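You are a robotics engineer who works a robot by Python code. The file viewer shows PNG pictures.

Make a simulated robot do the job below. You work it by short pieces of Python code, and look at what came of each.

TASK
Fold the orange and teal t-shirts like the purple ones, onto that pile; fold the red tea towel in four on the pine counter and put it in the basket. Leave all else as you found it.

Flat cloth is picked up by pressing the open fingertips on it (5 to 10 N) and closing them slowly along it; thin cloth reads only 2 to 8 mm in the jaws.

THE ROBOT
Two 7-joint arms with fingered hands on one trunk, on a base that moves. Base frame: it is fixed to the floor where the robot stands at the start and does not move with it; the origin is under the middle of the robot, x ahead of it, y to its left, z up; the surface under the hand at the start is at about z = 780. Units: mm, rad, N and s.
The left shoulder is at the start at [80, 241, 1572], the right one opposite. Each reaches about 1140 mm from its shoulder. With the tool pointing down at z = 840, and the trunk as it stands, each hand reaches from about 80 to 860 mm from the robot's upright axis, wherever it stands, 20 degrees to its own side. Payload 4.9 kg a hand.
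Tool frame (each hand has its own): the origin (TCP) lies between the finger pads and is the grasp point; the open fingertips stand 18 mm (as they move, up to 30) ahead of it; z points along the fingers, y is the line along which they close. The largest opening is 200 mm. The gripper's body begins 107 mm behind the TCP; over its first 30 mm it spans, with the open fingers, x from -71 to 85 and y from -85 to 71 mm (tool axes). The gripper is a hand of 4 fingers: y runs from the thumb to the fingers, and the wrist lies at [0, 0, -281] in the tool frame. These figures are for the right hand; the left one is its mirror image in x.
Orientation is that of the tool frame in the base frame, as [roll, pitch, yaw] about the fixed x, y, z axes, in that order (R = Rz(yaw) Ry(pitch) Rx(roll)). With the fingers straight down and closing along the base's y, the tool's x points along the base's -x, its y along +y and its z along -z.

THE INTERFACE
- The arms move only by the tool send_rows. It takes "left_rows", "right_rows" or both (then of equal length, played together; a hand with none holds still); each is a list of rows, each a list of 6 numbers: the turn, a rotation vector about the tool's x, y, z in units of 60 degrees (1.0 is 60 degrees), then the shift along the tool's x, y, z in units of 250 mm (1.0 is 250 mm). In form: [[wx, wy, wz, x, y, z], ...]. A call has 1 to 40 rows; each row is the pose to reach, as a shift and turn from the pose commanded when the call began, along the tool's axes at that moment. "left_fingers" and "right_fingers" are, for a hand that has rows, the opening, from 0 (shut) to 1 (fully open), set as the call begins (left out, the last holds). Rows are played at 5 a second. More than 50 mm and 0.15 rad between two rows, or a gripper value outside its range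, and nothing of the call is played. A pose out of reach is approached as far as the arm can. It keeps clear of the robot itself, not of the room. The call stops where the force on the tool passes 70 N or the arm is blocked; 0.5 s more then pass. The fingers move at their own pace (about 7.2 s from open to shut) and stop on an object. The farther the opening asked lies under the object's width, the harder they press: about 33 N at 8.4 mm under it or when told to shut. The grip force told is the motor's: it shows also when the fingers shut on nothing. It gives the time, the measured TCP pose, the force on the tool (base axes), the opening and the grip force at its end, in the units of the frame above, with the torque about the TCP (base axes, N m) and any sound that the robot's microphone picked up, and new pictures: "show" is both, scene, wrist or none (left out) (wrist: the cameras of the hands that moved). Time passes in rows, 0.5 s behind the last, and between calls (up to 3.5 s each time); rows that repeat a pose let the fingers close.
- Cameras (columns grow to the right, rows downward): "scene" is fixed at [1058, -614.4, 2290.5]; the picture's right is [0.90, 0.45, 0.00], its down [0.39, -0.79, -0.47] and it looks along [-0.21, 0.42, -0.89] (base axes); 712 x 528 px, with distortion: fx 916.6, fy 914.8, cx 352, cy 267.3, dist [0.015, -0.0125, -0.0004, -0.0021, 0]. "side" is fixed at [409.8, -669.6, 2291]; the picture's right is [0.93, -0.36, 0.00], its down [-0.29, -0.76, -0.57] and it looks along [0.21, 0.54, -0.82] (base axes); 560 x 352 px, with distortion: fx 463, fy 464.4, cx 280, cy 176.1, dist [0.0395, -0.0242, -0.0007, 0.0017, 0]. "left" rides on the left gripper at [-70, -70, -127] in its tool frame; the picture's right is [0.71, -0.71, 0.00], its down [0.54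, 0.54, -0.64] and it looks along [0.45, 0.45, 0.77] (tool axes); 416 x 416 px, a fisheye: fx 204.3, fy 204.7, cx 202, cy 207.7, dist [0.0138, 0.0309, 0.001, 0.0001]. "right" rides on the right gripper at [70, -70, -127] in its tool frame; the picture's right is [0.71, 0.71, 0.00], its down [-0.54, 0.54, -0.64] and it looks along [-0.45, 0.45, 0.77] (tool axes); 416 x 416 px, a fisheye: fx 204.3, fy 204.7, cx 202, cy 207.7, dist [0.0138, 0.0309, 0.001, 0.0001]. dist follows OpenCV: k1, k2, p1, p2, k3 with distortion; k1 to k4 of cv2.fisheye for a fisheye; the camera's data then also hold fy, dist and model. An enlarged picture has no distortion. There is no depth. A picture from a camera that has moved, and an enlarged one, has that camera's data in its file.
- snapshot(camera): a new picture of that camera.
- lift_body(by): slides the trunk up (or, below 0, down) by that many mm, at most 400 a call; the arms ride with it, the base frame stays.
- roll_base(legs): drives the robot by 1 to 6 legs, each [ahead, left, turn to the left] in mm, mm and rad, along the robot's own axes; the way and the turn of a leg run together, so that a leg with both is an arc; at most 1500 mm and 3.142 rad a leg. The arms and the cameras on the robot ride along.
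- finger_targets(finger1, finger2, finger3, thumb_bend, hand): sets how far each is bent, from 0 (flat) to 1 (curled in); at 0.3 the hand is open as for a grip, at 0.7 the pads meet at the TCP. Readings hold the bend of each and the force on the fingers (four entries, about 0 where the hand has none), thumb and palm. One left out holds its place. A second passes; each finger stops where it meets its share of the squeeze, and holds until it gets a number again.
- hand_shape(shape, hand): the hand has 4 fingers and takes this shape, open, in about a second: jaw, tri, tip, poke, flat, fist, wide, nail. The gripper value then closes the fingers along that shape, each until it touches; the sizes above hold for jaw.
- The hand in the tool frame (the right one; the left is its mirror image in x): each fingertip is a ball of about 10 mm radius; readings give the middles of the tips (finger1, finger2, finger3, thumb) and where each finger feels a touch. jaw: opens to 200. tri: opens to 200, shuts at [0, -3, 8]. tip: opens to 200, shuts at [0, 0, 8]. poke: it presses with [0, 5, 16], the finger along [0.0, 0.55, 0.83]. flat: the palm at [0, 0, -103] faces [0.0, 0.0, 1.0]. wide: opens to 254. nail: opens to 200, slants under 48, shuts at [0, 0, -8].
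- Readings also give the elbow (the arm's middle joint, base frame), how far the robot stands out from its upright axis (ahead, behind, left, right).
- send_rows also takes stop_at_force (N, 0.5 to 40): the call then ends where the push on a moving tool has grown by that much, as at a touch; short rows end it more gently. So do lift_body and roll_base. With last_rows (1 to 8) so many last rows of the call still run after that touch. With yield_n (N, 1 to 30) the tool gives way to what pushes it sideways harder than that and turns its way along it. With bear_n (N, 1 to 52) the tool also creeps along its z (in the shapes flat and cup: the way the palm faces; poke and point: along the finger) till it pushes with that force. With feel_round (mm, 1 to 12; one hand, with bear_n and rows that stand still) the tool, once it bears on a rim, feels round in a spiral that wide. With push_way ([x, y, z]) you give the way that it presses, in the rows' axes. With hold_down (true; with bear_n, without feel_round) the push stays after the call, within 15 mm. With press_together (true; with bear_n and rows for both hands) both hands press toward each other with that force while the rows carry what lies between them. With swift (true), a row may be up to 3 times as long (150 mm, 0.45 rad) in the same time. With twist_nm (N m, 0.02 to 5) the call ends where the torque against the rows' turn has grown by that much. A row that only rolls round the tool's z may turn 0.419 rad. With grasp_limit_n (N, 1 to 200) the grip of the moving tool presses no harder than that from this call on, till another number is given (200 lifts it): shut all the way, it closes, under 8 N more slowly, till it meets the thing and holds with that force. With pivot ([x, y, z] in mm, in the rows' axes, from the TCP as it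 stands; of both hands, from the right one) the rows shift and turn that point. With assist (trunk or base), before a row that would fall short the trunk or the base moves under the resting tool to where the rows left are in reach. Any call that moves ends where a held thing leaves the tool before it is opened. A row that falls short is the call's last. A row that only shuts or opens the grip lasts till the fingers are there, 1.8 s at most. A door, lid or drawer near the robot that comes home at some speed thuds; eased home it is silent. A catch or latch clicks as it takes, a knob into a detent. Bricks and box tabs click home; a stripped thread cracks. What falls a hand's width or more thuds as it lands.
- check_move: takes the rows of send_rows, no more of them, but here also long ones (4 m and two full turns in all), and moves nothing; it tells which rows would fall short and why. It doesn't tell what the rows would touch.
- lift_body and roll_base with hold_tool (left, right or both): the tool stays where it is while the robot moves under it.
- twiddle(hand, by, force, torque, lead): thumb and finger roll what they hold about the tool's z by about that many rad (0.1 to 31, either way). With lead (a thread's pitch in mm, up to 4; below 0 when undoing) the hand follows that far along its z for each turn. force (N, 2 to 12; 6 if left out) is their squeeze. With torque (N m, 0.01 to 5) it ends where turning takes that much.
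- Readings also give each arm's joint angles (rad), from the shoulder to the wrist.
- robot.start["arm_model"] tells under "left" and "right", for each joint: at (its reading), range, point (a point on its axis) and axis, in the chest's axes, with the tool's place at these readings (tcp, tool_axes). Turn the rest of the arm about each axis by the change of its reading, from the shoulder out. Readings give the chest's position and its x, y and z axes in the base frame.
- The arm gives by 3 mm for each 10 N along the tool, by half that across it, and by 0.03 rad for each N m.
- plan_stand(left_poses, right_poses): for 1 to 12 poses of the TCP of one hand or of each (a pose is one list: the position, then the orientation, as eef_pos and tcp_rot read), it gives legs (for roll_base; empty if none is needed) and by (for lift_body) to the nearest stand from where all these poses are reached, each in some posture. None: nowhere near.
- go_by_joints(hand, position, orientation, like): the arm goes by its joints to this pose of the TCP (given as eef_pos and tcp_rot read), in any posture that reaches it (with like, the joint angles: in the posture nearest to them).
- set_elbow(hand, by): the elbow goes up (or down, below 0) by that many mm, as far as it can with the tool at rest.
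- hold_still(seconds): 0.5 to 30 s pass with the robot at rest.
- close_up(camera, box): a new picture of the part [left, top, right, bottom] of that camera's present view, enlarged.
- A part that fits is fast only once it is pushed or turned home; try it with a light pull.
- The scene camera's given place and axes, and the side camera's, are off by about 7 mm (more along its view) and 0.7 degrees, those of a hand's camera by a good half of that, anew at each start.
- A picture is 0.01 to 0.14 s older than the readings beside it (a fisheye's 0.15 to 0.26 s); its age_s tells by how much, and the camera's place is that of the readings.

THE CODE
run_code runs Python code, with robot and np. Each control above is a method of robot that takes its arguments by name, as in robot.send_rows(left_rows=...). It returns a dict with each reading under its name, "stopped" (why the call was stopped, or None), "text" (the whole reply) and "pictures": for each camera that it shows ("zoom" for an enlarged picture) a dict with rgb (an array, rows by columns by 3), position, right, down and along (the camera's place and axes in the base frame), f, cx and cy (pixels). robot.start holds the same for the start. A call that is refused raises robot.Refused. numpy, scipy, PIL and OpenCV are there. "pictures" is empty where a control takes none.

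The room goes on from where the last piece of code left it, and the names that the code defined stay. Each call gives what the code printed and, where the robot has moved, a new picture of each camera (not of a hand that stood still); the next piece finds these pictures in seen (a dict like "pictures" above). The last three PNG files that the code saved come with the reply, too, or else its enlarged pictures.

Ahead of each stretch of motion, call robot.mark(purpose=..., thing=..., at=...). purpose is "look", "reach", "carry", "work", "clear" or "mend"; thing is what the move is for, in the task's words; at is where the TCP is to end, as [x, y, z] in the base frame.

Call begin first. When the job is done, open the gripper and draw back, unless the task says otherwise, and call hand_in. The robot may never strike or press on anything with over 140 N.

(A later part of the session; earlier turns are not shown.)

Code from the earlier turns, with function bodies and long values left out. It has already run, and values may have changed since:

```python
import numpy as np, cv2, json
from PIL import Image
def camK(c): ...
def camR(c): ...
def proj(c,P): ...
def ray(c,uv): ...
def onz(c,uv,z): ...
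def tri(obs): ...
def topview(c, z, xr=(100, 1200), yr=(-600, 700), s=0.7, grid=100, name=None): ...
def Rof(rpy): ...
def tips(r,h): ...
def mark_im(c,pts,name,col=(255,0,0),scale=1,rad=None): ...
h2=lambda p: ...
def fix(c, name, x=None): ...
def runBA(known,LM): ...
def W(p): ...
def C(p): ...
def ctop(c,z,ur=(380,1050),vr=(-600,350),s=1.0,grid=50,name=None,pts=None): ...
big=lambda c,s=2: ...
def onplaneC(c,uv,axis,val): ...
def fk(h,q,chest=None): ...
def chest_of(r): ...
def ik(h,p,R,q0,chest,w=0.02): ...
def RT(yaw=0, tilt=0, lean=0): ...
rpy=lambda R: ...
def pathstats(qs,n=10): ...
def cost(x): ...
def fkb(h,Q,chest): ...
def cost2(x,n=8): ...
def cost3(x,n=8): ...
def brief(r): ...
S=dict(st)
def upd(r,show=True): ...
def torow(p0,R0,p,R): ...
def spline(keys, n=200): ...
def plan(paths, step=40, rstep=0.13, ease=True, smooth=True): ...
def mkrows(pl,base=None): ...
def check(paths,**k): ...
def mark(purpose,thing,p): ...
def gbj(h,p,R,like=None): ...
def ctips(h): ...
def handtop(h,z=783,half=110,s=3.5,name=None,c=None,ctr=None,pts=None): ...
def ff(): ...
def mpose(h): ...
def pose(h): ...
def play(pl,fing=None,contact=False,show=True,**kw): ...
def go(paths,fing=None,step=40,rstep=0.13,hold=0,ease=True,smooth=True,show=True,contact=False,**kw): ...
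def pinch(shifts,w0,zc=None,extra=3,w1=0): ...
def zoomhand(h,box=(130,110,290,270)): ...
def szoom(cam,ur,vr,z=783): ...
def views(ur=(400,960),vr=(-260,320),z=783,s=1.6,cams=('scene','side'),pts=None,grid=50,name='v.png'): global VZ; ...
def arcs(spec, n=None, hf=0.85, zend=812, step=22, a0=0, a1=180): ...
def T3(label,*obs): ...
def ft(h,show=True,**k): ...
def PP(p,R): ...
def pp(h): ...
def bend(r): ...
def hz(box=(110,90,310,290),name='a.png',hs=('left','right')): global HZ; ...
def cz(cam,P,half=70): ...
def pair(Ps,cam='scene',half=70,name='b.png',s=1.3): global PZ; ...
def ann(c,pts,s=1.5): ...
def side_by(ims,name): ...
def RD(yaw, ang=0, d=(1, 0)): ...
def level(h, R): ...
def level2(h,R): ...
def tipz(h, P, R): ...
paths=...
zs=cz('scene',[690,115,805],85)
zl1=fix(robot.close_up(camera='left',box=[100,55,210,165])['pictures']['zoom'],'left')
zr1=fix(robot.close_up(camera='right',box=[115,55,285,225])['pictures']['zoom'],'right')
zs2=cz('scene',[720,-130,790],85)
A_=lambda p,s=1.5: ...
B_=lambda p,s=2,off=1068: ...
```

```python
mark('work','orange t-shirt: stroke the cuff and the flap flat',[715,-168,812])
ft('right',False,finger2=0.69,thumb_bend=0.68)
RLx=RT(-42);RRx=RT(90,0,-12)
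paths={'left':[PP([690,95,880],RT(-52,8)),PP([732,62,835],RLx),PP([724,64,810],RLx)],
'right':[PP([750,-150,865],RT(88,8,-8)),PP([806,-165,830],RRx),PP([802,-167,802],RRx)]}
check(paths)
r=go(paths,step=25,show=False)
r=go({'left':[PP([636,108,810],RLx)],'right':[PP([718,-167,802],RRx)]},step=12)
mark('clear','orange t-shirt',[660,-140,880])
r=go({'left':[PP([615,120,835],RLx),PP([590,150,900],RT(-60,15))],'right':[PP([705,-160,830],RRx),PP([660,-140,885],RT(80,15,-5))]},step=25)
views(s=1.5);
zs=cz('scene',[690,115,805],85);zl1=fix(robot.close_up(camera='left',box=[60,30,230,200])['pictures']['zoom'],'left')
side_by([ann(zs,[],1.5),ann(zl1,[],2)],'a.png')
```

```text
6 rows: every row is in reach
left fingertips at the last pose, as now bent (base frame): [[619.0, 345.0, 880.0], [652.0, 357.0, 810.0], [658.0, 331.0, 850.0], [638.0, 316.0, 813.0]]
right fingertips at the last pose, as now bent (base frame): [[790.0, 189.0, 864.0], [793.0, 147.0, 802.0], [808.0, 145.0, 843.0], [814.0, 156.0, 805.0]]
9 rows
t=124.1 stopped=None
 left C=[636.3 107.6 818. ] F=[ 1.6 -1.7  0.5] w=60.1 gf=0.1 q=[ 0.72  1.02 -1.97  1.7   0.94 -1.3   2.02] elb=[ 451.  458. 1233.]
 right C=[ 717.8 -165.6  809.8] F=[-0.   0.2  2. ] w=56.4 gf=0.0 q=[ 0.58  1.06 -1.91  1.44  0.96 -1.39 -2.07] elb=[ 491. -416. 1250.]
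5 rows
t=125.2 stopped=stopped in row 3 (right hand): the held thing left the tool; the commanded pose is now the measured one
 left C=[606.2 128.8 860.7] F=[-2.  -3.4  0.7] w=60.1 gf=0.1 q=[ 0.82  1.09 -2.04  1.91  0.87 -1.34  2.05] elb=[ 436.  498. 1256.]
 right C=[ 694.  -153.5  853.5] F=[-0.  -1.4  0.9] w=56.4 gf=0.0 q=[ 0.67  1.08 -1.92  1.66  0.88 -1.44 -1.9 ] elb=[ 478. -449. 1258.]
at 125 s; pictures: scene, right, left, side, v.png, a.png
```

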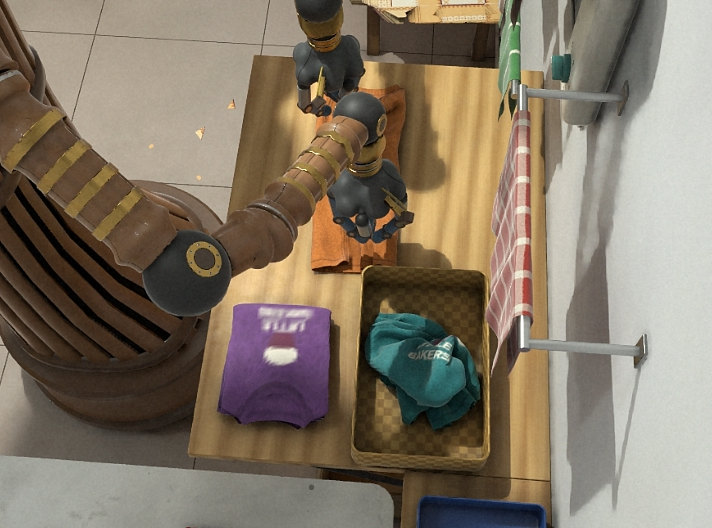

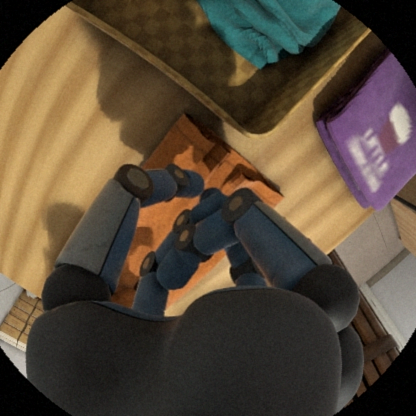

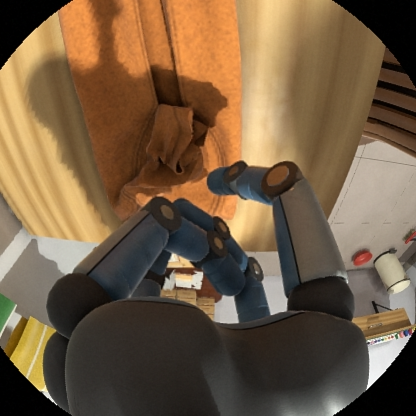

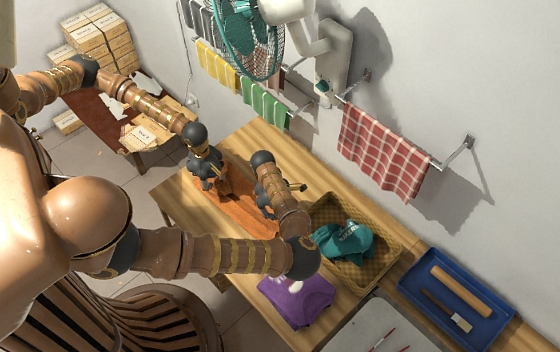

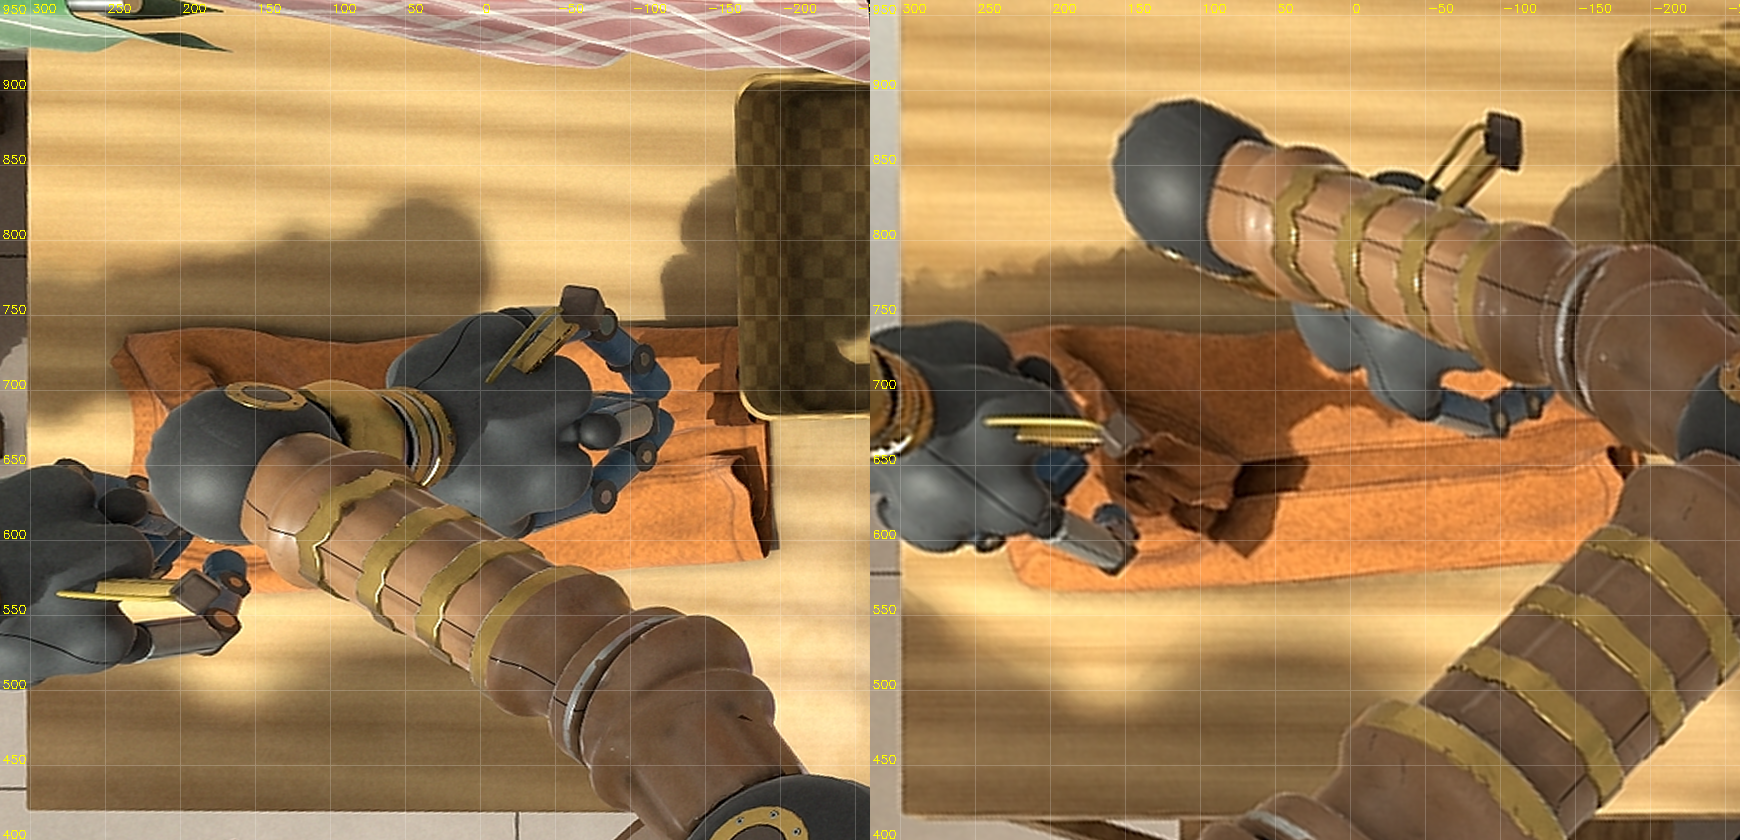

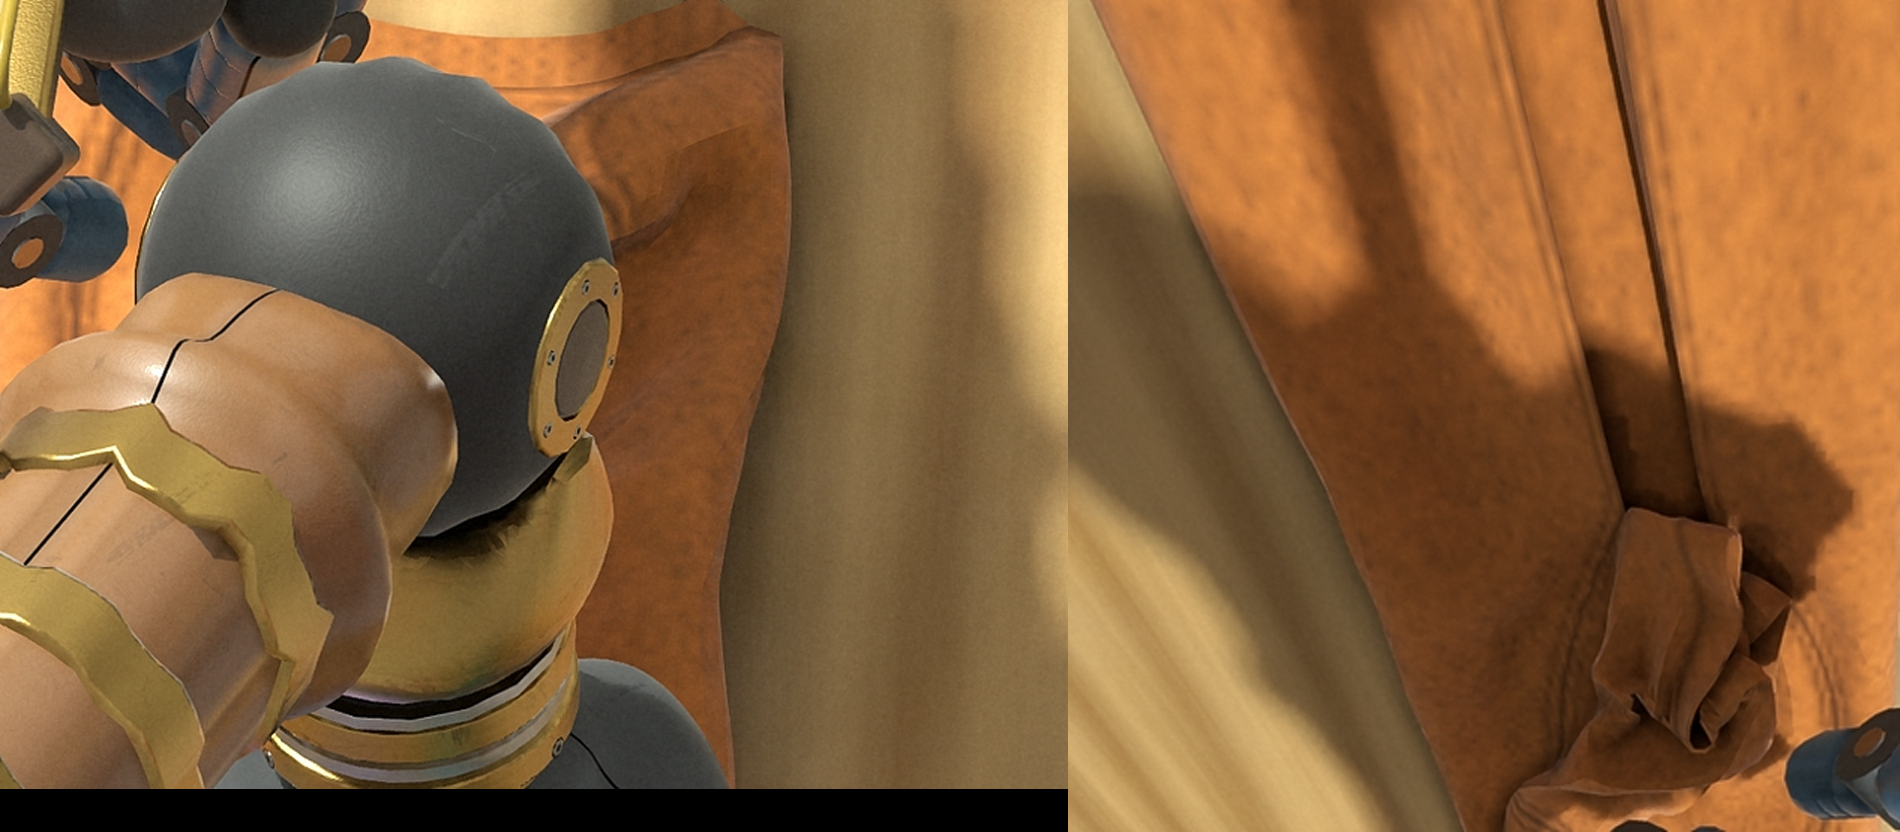

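```python
mark('reach','orange t-shirt strip',[612,-120,830])
paths={'left':[PP([592,165,880],RT(-90,15)),PP([588,186,835],RT(-150,25))],'right':[PP([650,-135,870],RT(50,15)),PP([610,-120,835],RT(0,25))]}
check(paths)
r=go(paths,step=25)
print(S['left_fingertips'],S['right_fingertips'])
views(s=1.5);zs=cz('scene',[650,115,805],95);side_by([ann(zs,[],1.5),ann(cz('side',[650,115,805],95),[],1.6)],'a.png')
```

```text
15 rows: every row is in reach
left fingertips at the last pose, as now bent (base frame): [[459.0, 405.0, 909.0], [489.0, 382.0, 840.0], [449.0, 379.0, 866.0], [455.0, 409.0, 834.0]]
right fingertips at the last pose, as now bent (base frame): [[604.0, 120.0, 909.0], [605.0, 133.0, 835.0], [580.0, 110.0, 864.0], [612.0, 112.0, 838.0]]
15 rows
t=128.6 stopped=None
 left C=[583.8 186.  842.4] F=[-0.2 -2.7  1.7] w=60.1 gf=0.1 q=[ 0.79  1.31 -2.46  2.1   0.3  -1.12  0.84] elb=[ 461.  526. 1336.]
 right C=[ 605.9 -119.8  842.9] F=[ 0.  -0.4  4.1] w=56.4 gf=0.0 q=[ 1.32  0.59 -2.16  2.03  0.12 -1.42 -0.57] elb=[ 240. -455. 1097.]
[[26.3, 0.1, -61.4], [0.4, 23.1, 8.0], [-14.0, -0.3, -32.3], [0.2, -20.8, 4.4]] [[-25.5, 0.4, -61.4], [0.2, 11.9, 7.8], [16.2, 0.3, -31.2], [-0.6, -9.9, 5.4]]
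at 129 s; pictures: scene, right, left, side, v.png, a.png
```

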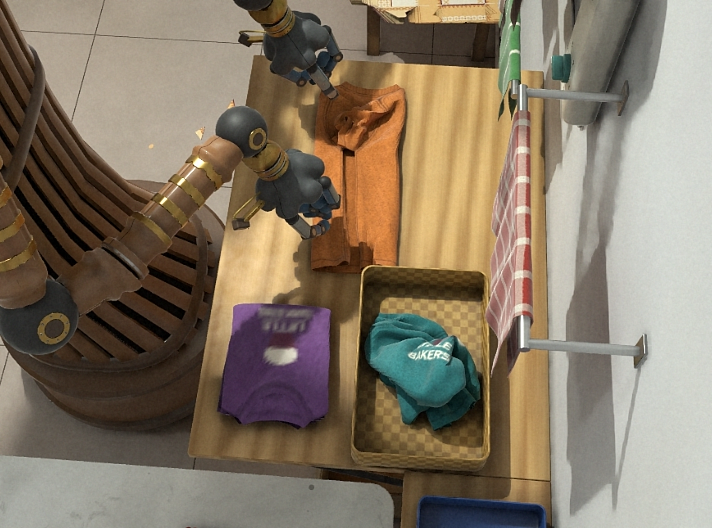

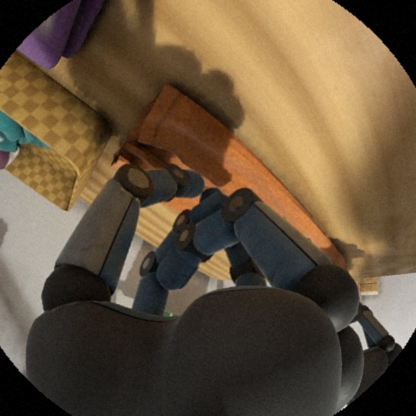

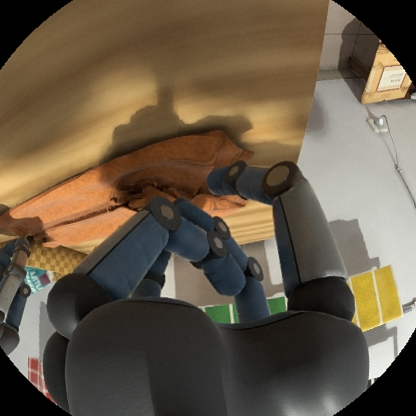

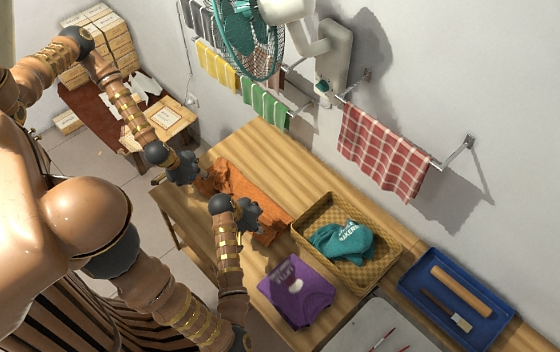

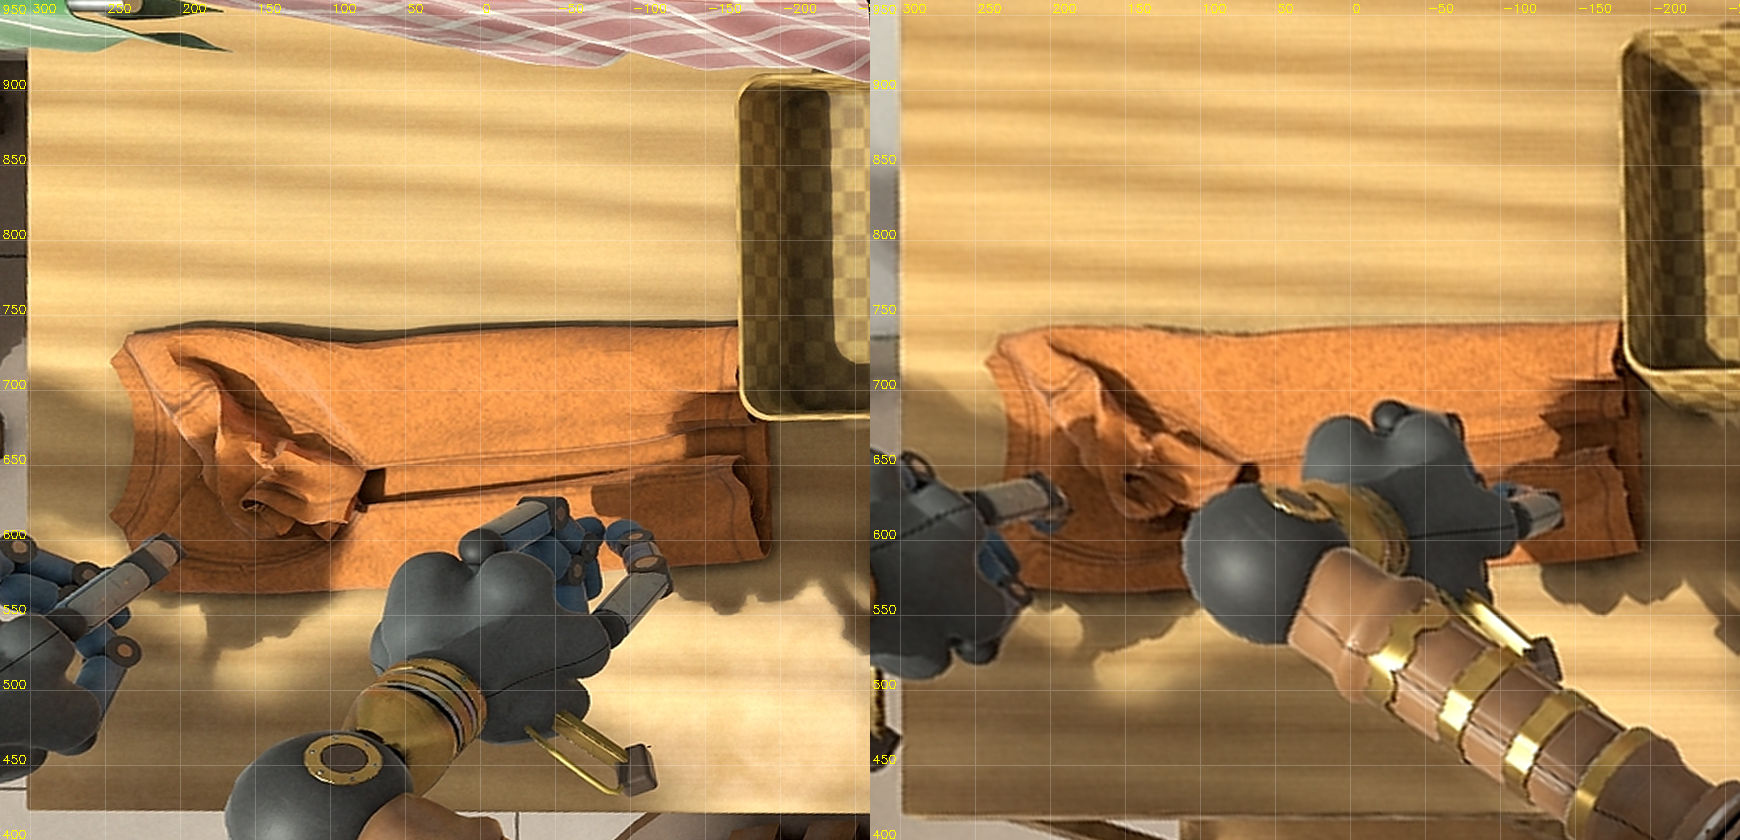

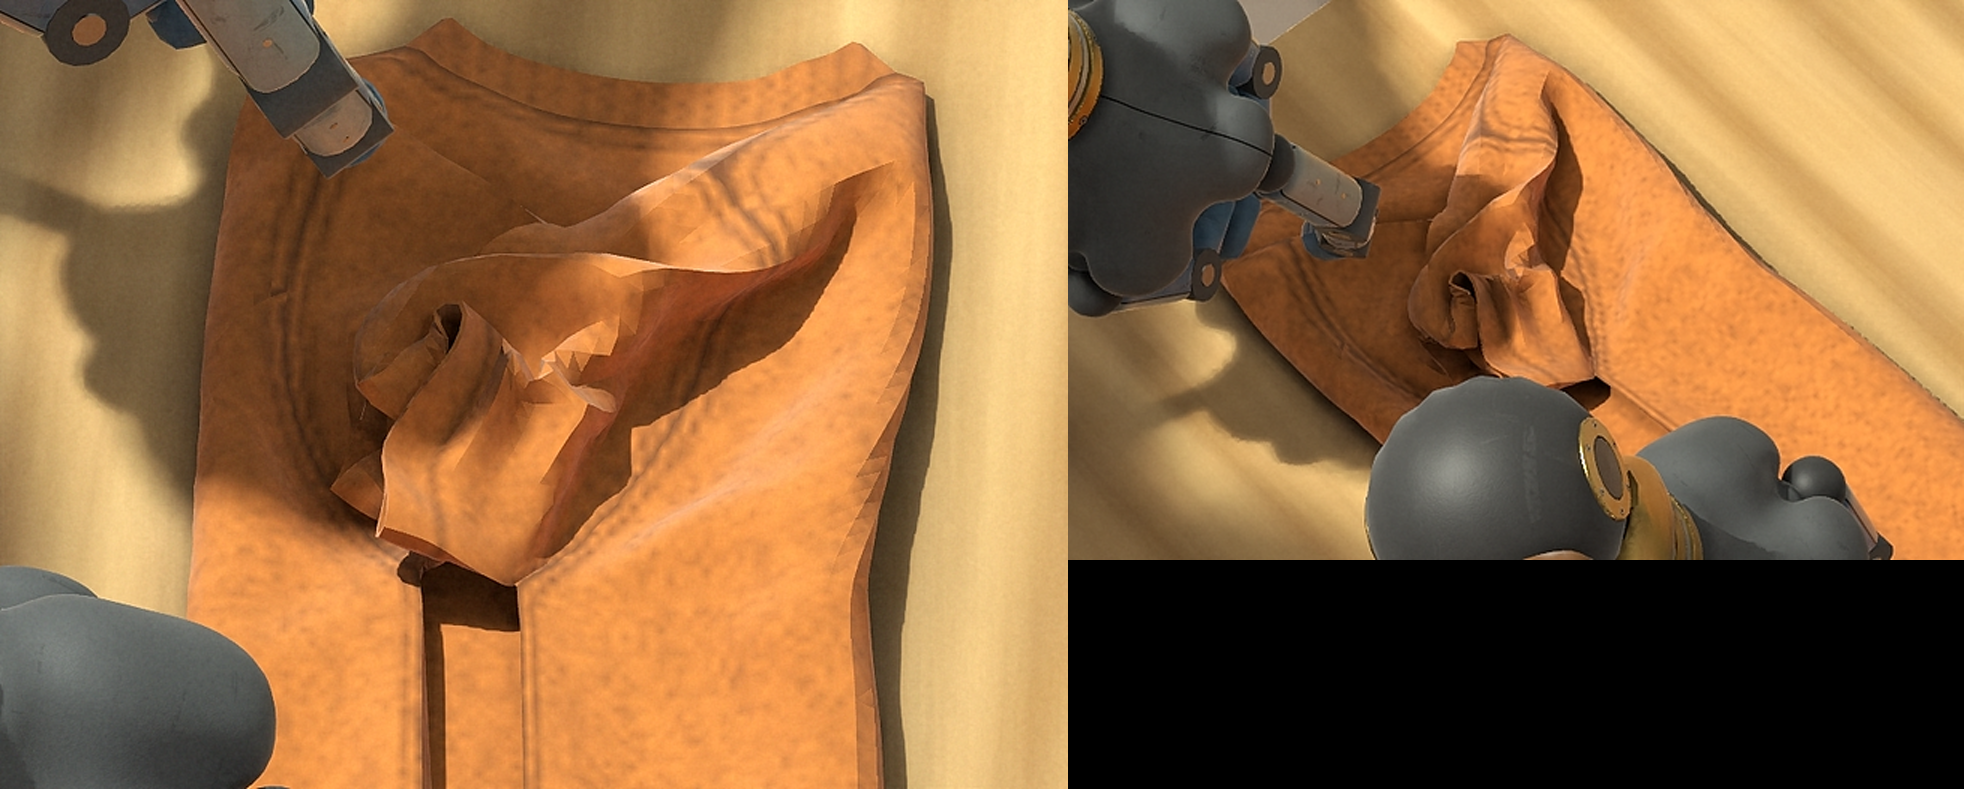

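```python
RL2=level2('left',RT(-180,20));RR2=level2('right',RT(0,20))
r=go({'left':[tipz('left',[588,170,812],RL2),tipz('left',[588,168,792.5],RL2)],'right':[tipz('right',[611,-120,812],RR2),tipz('right',[612,-120,792.5],RR2)]},step=12,contact=True)
print(np.round(ctips('left')[[1,3]],1),np.round(ctips('right')[[1,3]],1))
mark('carry','orange t-shirt: slide into line with the pile',[500,-120,800])
r=go({'left':[tipz('left',[486,168,792.5],RL2)],'right':[tipz('right',[500,-120,792.5],RR2)]},step=14,contact=True)
views(s=1.5)
```

```text
6 rows
t=130.2 stopped=None
 left C=[585.7 168.6 800.2] F=[2.8 0.8 6.3] w=59.8 gf=0.1 q=[ 0.79  1.27 -2.45  1.98  0.38 -0.94  0.24] elb=[ 458.  519. 1317.]
 right C=[ 609.2 -120.6  800. ] F=[-1.7  0.5  8.9] w=56.1 gf=0.1 q=[ 1.34  0.61 -2.14  1.92  0.29 -1.25 -0.66] elb=[ 237. -464. 1100.]
[[588.2 145.  794.6]
 [588.2 188.2 794.3]] [[ 612.7 -108.5  794.3]
 [ 610.6 -130.6  794.4]]
9 rows
t=132.5 stopped=None
 left C=[483.7 168.5 799.7] F=[ 1.5 -1.4  8. ] w=59.2 gf=0.1 q=[ 0.96  1.16 -2.56  2.14  0.19 -1.11  0.24] elb=[ 390.  552. 1269.]
 right C=[ 497.8 -120.5  799.6] F=[-1.4 -1.   9.3] w=56.1 gf=0.1 q=[ 1.53  0.7  -2.48  2.11  0.15 -1.25 -0.48] elb=[ 186. -505. 1119.]
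at 133 s; pictures: scene, right, left, side, v.png
```

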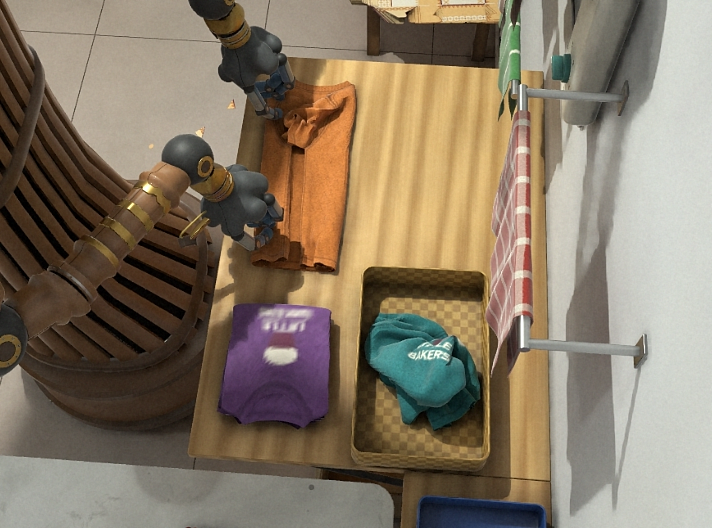

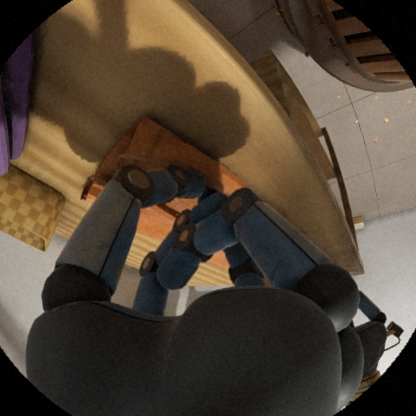

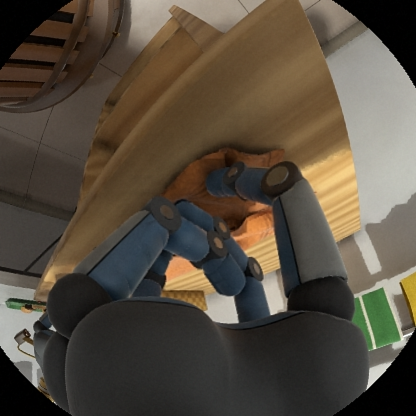

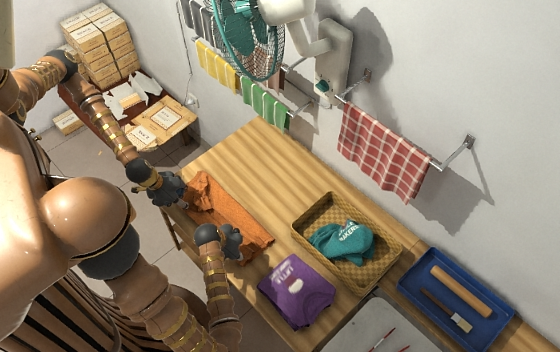

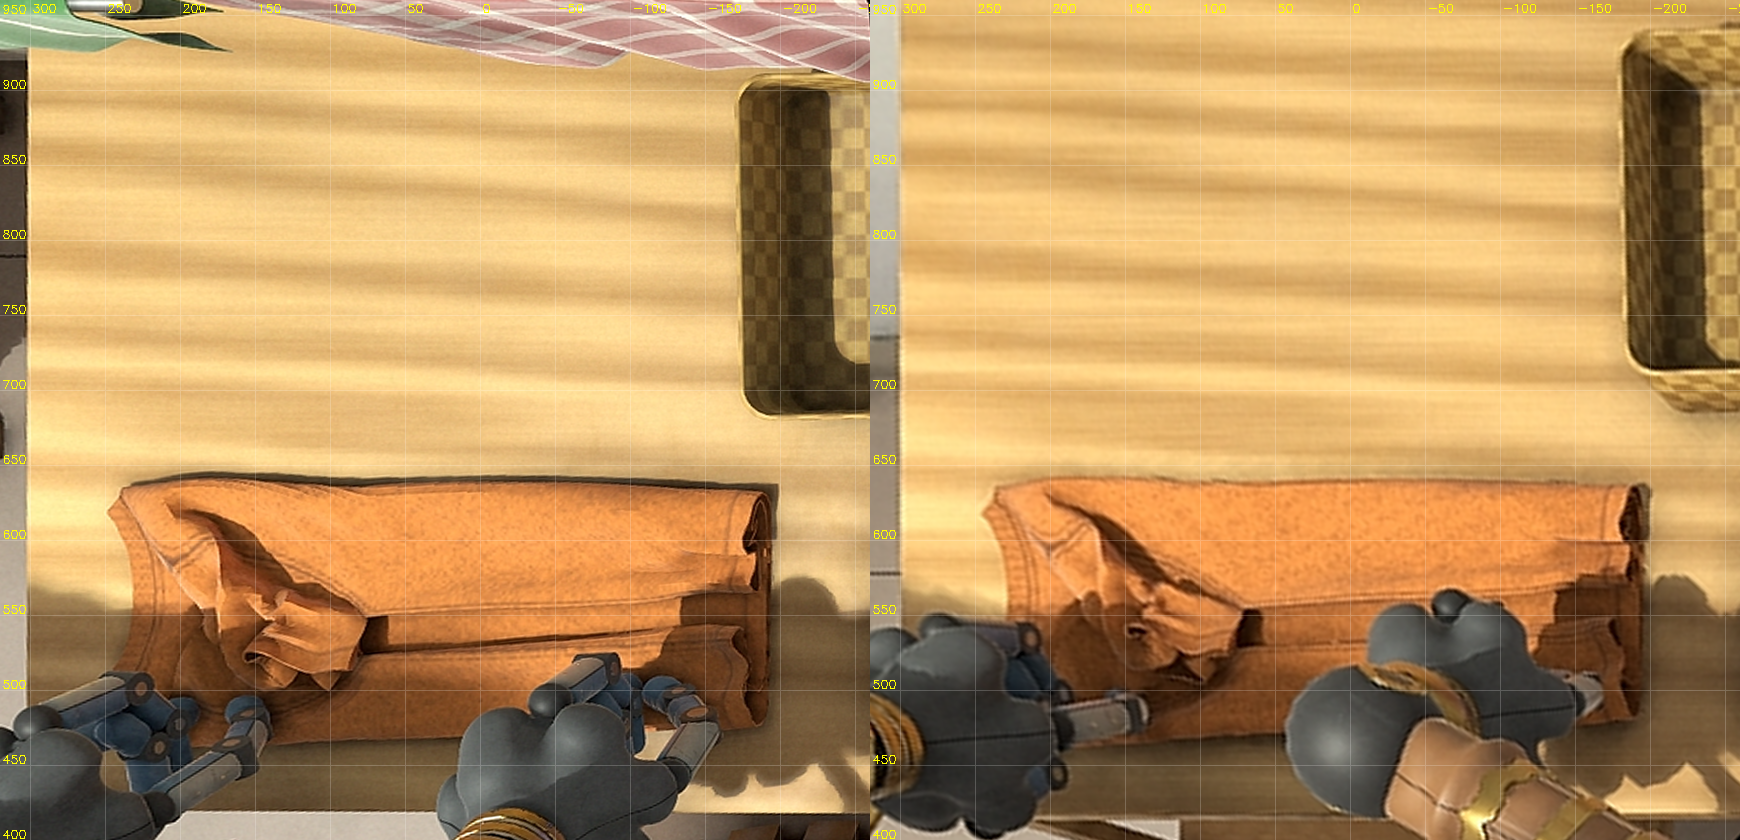

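```python
mark('reach','orange t-shirt hem',[610,-140,830])
r=go({'left':[PP([486,166,815],RT(-180,20)),PP([490,120,860],RT(-180,18))],'right':[PP([502,-120,815],RT(0,20)),PP([610,-138,860],RT(0,-10))]},step=30,show=True)
if r['stopped']:
    r=go({'left':[PP([490,120,860],RT(-180,18))],'right':[PP([610,-138,860],RT(0,-10))]},step=30)
r=upd(robot.roll_base(legs=[[0,-200,0]],hold_tool='right'));print(S['robot x, y, heading'],C(S['chest position']))
```

```text
6 rows
t=133.5 stopped=stopped in row 3 (left hand): the held thing left the tool; the commanded pose is now the measured one
 left C=[484.7 158.7 840.9] F=[ 0.7 -0.1  2.1] w=60.1 gf=0.1 q=[ 0.9   1.17 -2.48  2.23  0.29 -1.29  0.24] elb=[ 411.  538. 1275.]
 right C=[ 513.6 -120.9  839.7] F=[-1.2 -0.1  2.2] w=57.0 gf=0.0 q=[ 1.43  0.58 -2.26  2.13  0.26 -1.61 -0.59] elb=[ 212. -456. 1092.]
4 rows
t=135.6 stopped=None
 left C=[487.7 119.3 867.7] F=[ 1.  -1.5  0.7] w=60.1 gf=0.1 q=[ 0.83  1.14 -2.38  2.26  0.38 -1.39  0.23] elb=[ 432.  512. 1266.]
 right C=[ 611.  -138.   868.1] F=[-1.  -0.2  1. ] w=57.0 gf=0.2 q=[ 0.86  0.53 -1.46  1.74  0.66 -1.9  -0.83] elb=[ 332. -389. 1098.]
t=143.5 stopped=None
 left C=[488.8 -81.  867.3] F=[1.5 0.  0.4] w=60.1 gf=0.0 q=[ 0.83  1.14 -2.38  2.26  0.38 -1.39  0.23] elb=[ 432.  311. 1266.]
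 right C=[ 611.  -138.5  867.7] F=[-0.4 -1.8  1.1] w=57.0 gf=0.1 q=[ 0.28  0.61 -1.25  1.53  0.73 -1.8  -0.53] elb=[ 417. -477. 1122.]
[143.0, -164.0, 0.395] [  73.77469455 -201.51157397 1480.9       ]
at 143 s; pictures: scene, right, left, side
```

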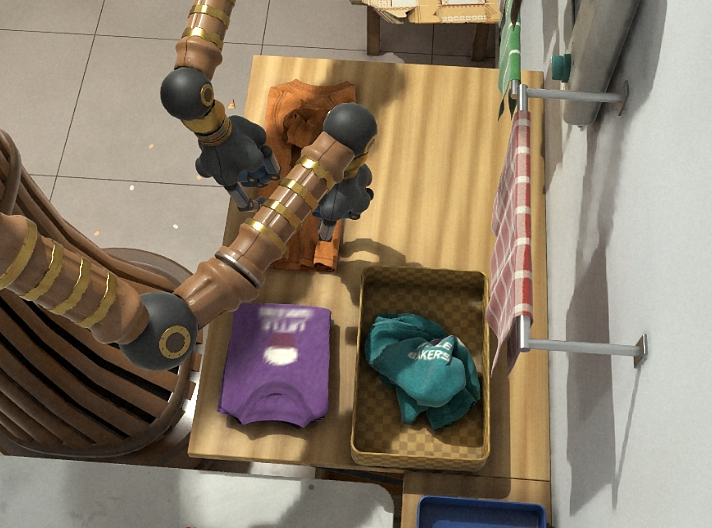

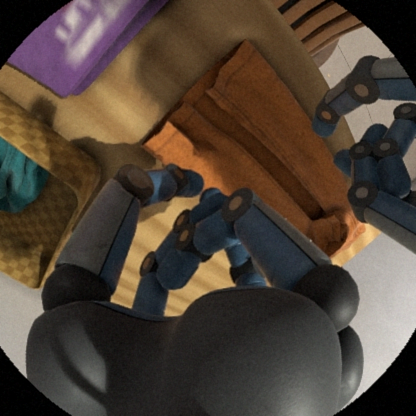

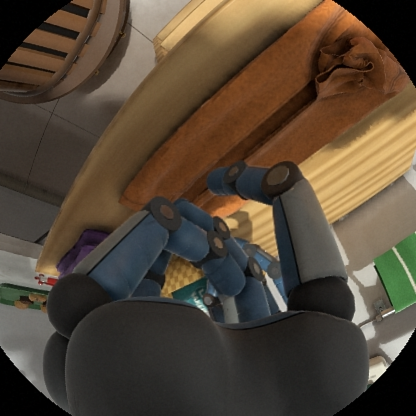

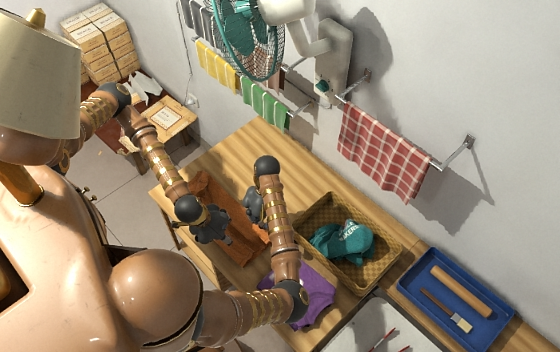

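```python
def go2(paths,**k):
    # like go, but carries on if the call only ended because touched cloth came away from empty fingers
    r=go(paths,**k)
    if r['stopped'] and 'held thing left' in r['stopped']:
        rest={}
        idx=[]
        for h,v in paths.items():
            p=mpose(h)[0]; P=np.array([q[0] for q in v]); 
            d=[np.linalg.norm(np.cross(P[i+1]-P[i],p-P[i]))/max(np.linalg.norm(P[i+1]-P[i]),1e-6) if 0<=np.dot(p-P[i],P[i+1]-P[i])<=np.dot(P[i+1]-P[i],P[i+1]-P[i]) else min(np.linalg.norm(p-P[i]),np.linalg.norm(p-P[i+1]))+1 for i in range(len(P)-1)]
            idx.append(int(np.argmin(d))+1 if len(d) and min(d)<20 else 0)
        i=min(idx); k.pop('fing',None)
        r=go({h:v[i:] for h,v in paths.items()},**k)
    return r
ft('left',False,finger2=bend(34),thumb_bend=bend(38));ft('right',False,finger2=bend(34),thumb_bend=bend(38))
RLs=RT(-180,28);RRs=RT(0,-8)
r=go({'left':[PP([498,-137,822],RLs)],'right':[PP([612,-137,822],RRs)]},step=20)
print(S['left_fingertips'],S['right_fingertips'])
ctr=[555,-140,0]
a=handtop('left',z=790,ctr=ctr,pts=np.r_[ctips('left')[[1,3]],ctips('right')[[1,3]]]);b=handtop('right',z=790,ctr=ctr,pts=np.r_[ctips('left')[[1,3]],ctips('right')[[1,3]]]);Image.fromarray(np.hstack([a,b])).save('a.png')
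```

```text
4 rows
t=148.3 stopped=None
 left C=[ 494.6 -137.1  829.7] F=[ 2.6 -0.8  0.7] w=65.7 gf=0.2 q=[ 0.7   0.98 -2.42  2.13  0.12 -1.49  0.33] elb=[ 433.  249. 1206.]
 right C=[ 612.5 -137.6  830.1] F=[-1.4 -1.7  0.2] w=65.1 gf=0.1 q=[ 0.29  0.58 -1.28  1.48  0.67 -1.72 -0.56] elb=[ 405. -477. 1113.]
[[26.3, 0.1, -61.4], [0.0, 34.9, 8.2], [-14.0, -0.3, -32.3], [0.2, -36.1, 4.7]] [[-25.5, 0.4, -61.4], [-0.4, 34.7, 7.8], [16.2, 0.3, -31.2], [0.4, -35.7, 4.8]]
at 148 s; pictures: scene, right, left, side, a.png
```

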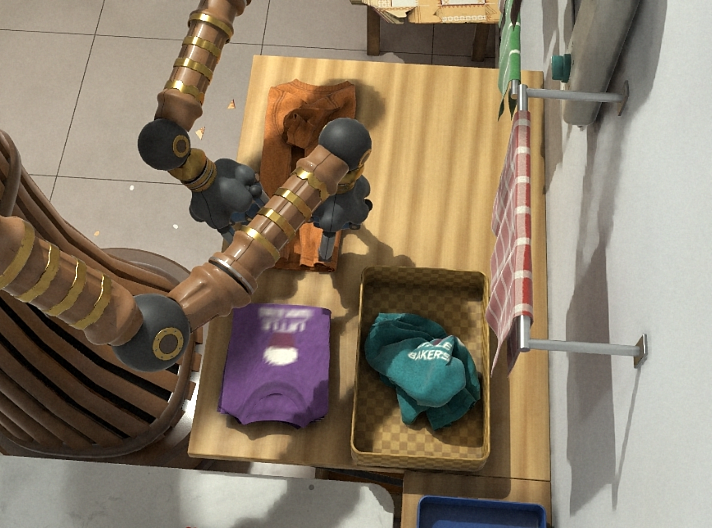

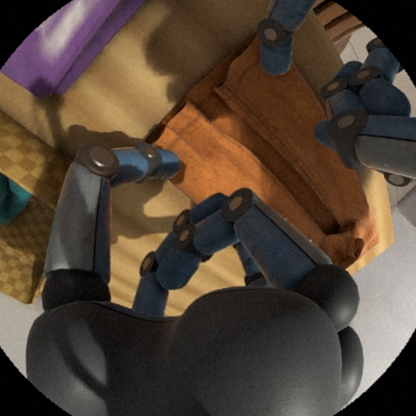

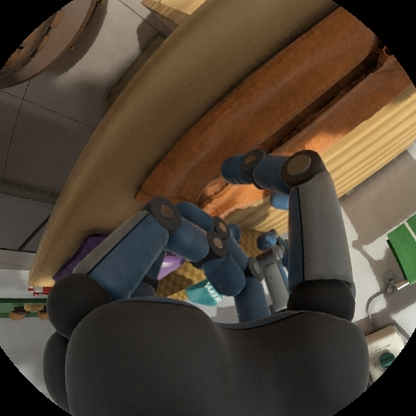

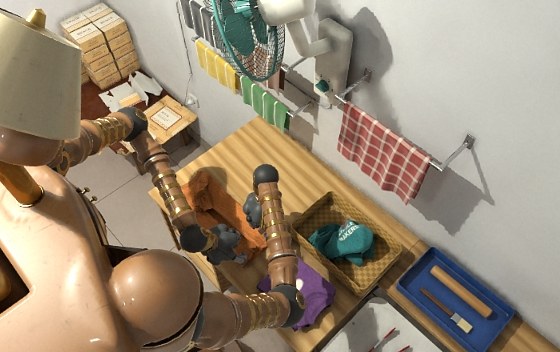

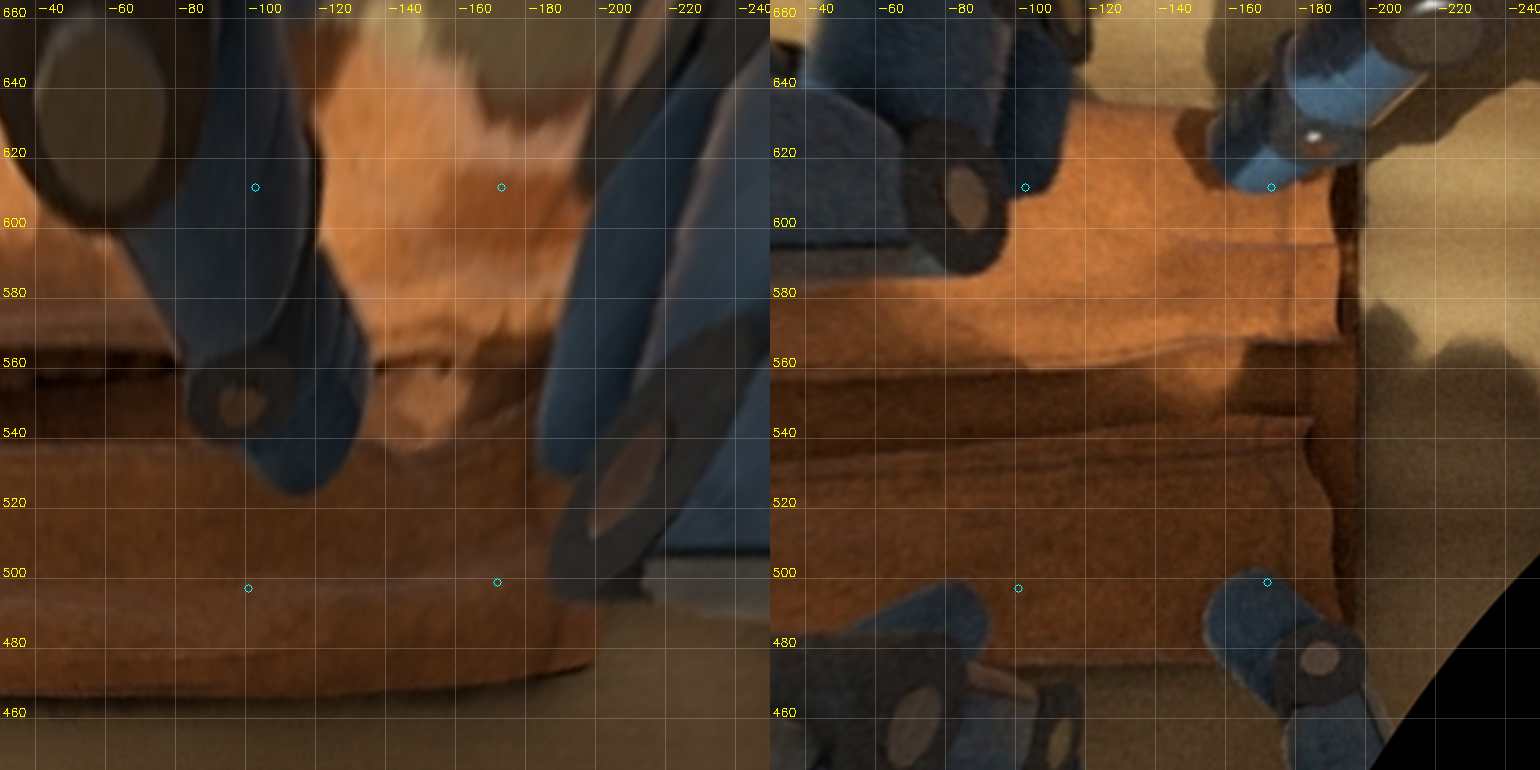

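```python
RL2=level2('left',RLs);RR2=level2('right',RRs)
r=go({'left':[tipz('left',[499,-149,806],RL2),tipz('left',[499,-149,791.5],RL2)],'right':[tipz('right',[611,-149,806],RR2),tipz('right',[611,-149,791.5],RR2)]},step=9,contact=True)
mark('work','orange t-shirt: pinch the hem',[611,-149,800])
ft('left',finger2=0.76,thumb_bend=0.72);ft('right',finger2=0.76,thumb_bend=0.72)
upd(robot.hold_still(seconds=0.5),False);print(S['left_fingertips'],S['right_fingertips'])
mark('carry','orange t-shirt: hem half onto the pile',[611,-200,880])
r=go({'left':[PP([499,-152,815],RLs),PP([499,-195,868],RLs)],'right':[PP([611,-152,815],RRs),PP([611,-195,868],RRs)]},step=14)
views(ur=(400,760),vr=(-560,280),s=1.15);hz((40,30,340,330),'b.png')
```

```text
4 rows
t=149.5 stopped=None
 left C=[ 494.4 -149.2  799.7] F=[ 1.2  0.4 10.6] w=65.1 gf=0.1 q=[ 0.7   0.96 -2.45  2.06  0.08 -1.38  0.34] elb=[ 427.  245. 1198.]
 right C=[ 612.5 -149.5  801.2] F=[-1.9 -4.1 13.2] w=64.2 gf=0.1 q=[ 0.34  0.54 -1.3   1.45  0.65 -1.65 -0.61] elb=[ 388. -483. 1103.]
t 150.8 left [[26.3, 0.1, -61.4], [1.7, 14.7, 6.9], [-14.0, -0.3, -32.3], [0.6, -8.2, 5.3]] [1.0, 0.68, 0.88, 0.7] [0.0, 0.0, 0.1, 0.0, 0.1, 0.0] gf 0.1 w 58.6 F [ 1.6 -0.8  7.3] z 799.8
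t 152.2 right [[-25.5, 0.4, -61.4], [1.5, 15.8, 7.5], [16.2, 0.3, -31.2], [0.1, -6.9, 5.4]] [1.0, 0.68, 0.88, 0.71] [0.1, 0.1, 0.0, 0.0, 0.0, 0.0] gf 0.1 w 57.7 F [-0.9  0.9 10.8] z 801.5
[[26.3, 0.1, -61.4], [1.2, 14.5, 6.6], [-14.0, -0.3, -32.3], [0.6, -8.2, 5.3]] [[-25.5, 0.4, -61.4], [1.1, 14.5, 7.5], [16.2, 0.3, -31.2], [-0.1, -8.6, 5.2]]
7 rows
t=154.8 stopped=None
 left C=[ 495.  -195.5  874.9] F=[2.6 1.3 1.6] w=59.8 gf=0.1 q=[ 0.6   0.92 -2.26  2.17  0.19 -1.62  0.28] elb=[ 445.  206. 1190.]
 right C=[ 611.5 -194.8  876.8] F=[-1.2  0.5  1.8] w=59.2 gf=0.1 q=[ 0.46  0.56 -1.32  1.66  0.67 -1.85 -0.59] elb=[ 388. -516. 1108.]
at 155 s; pictures: scene, right, left, side, v.png, b.png
```

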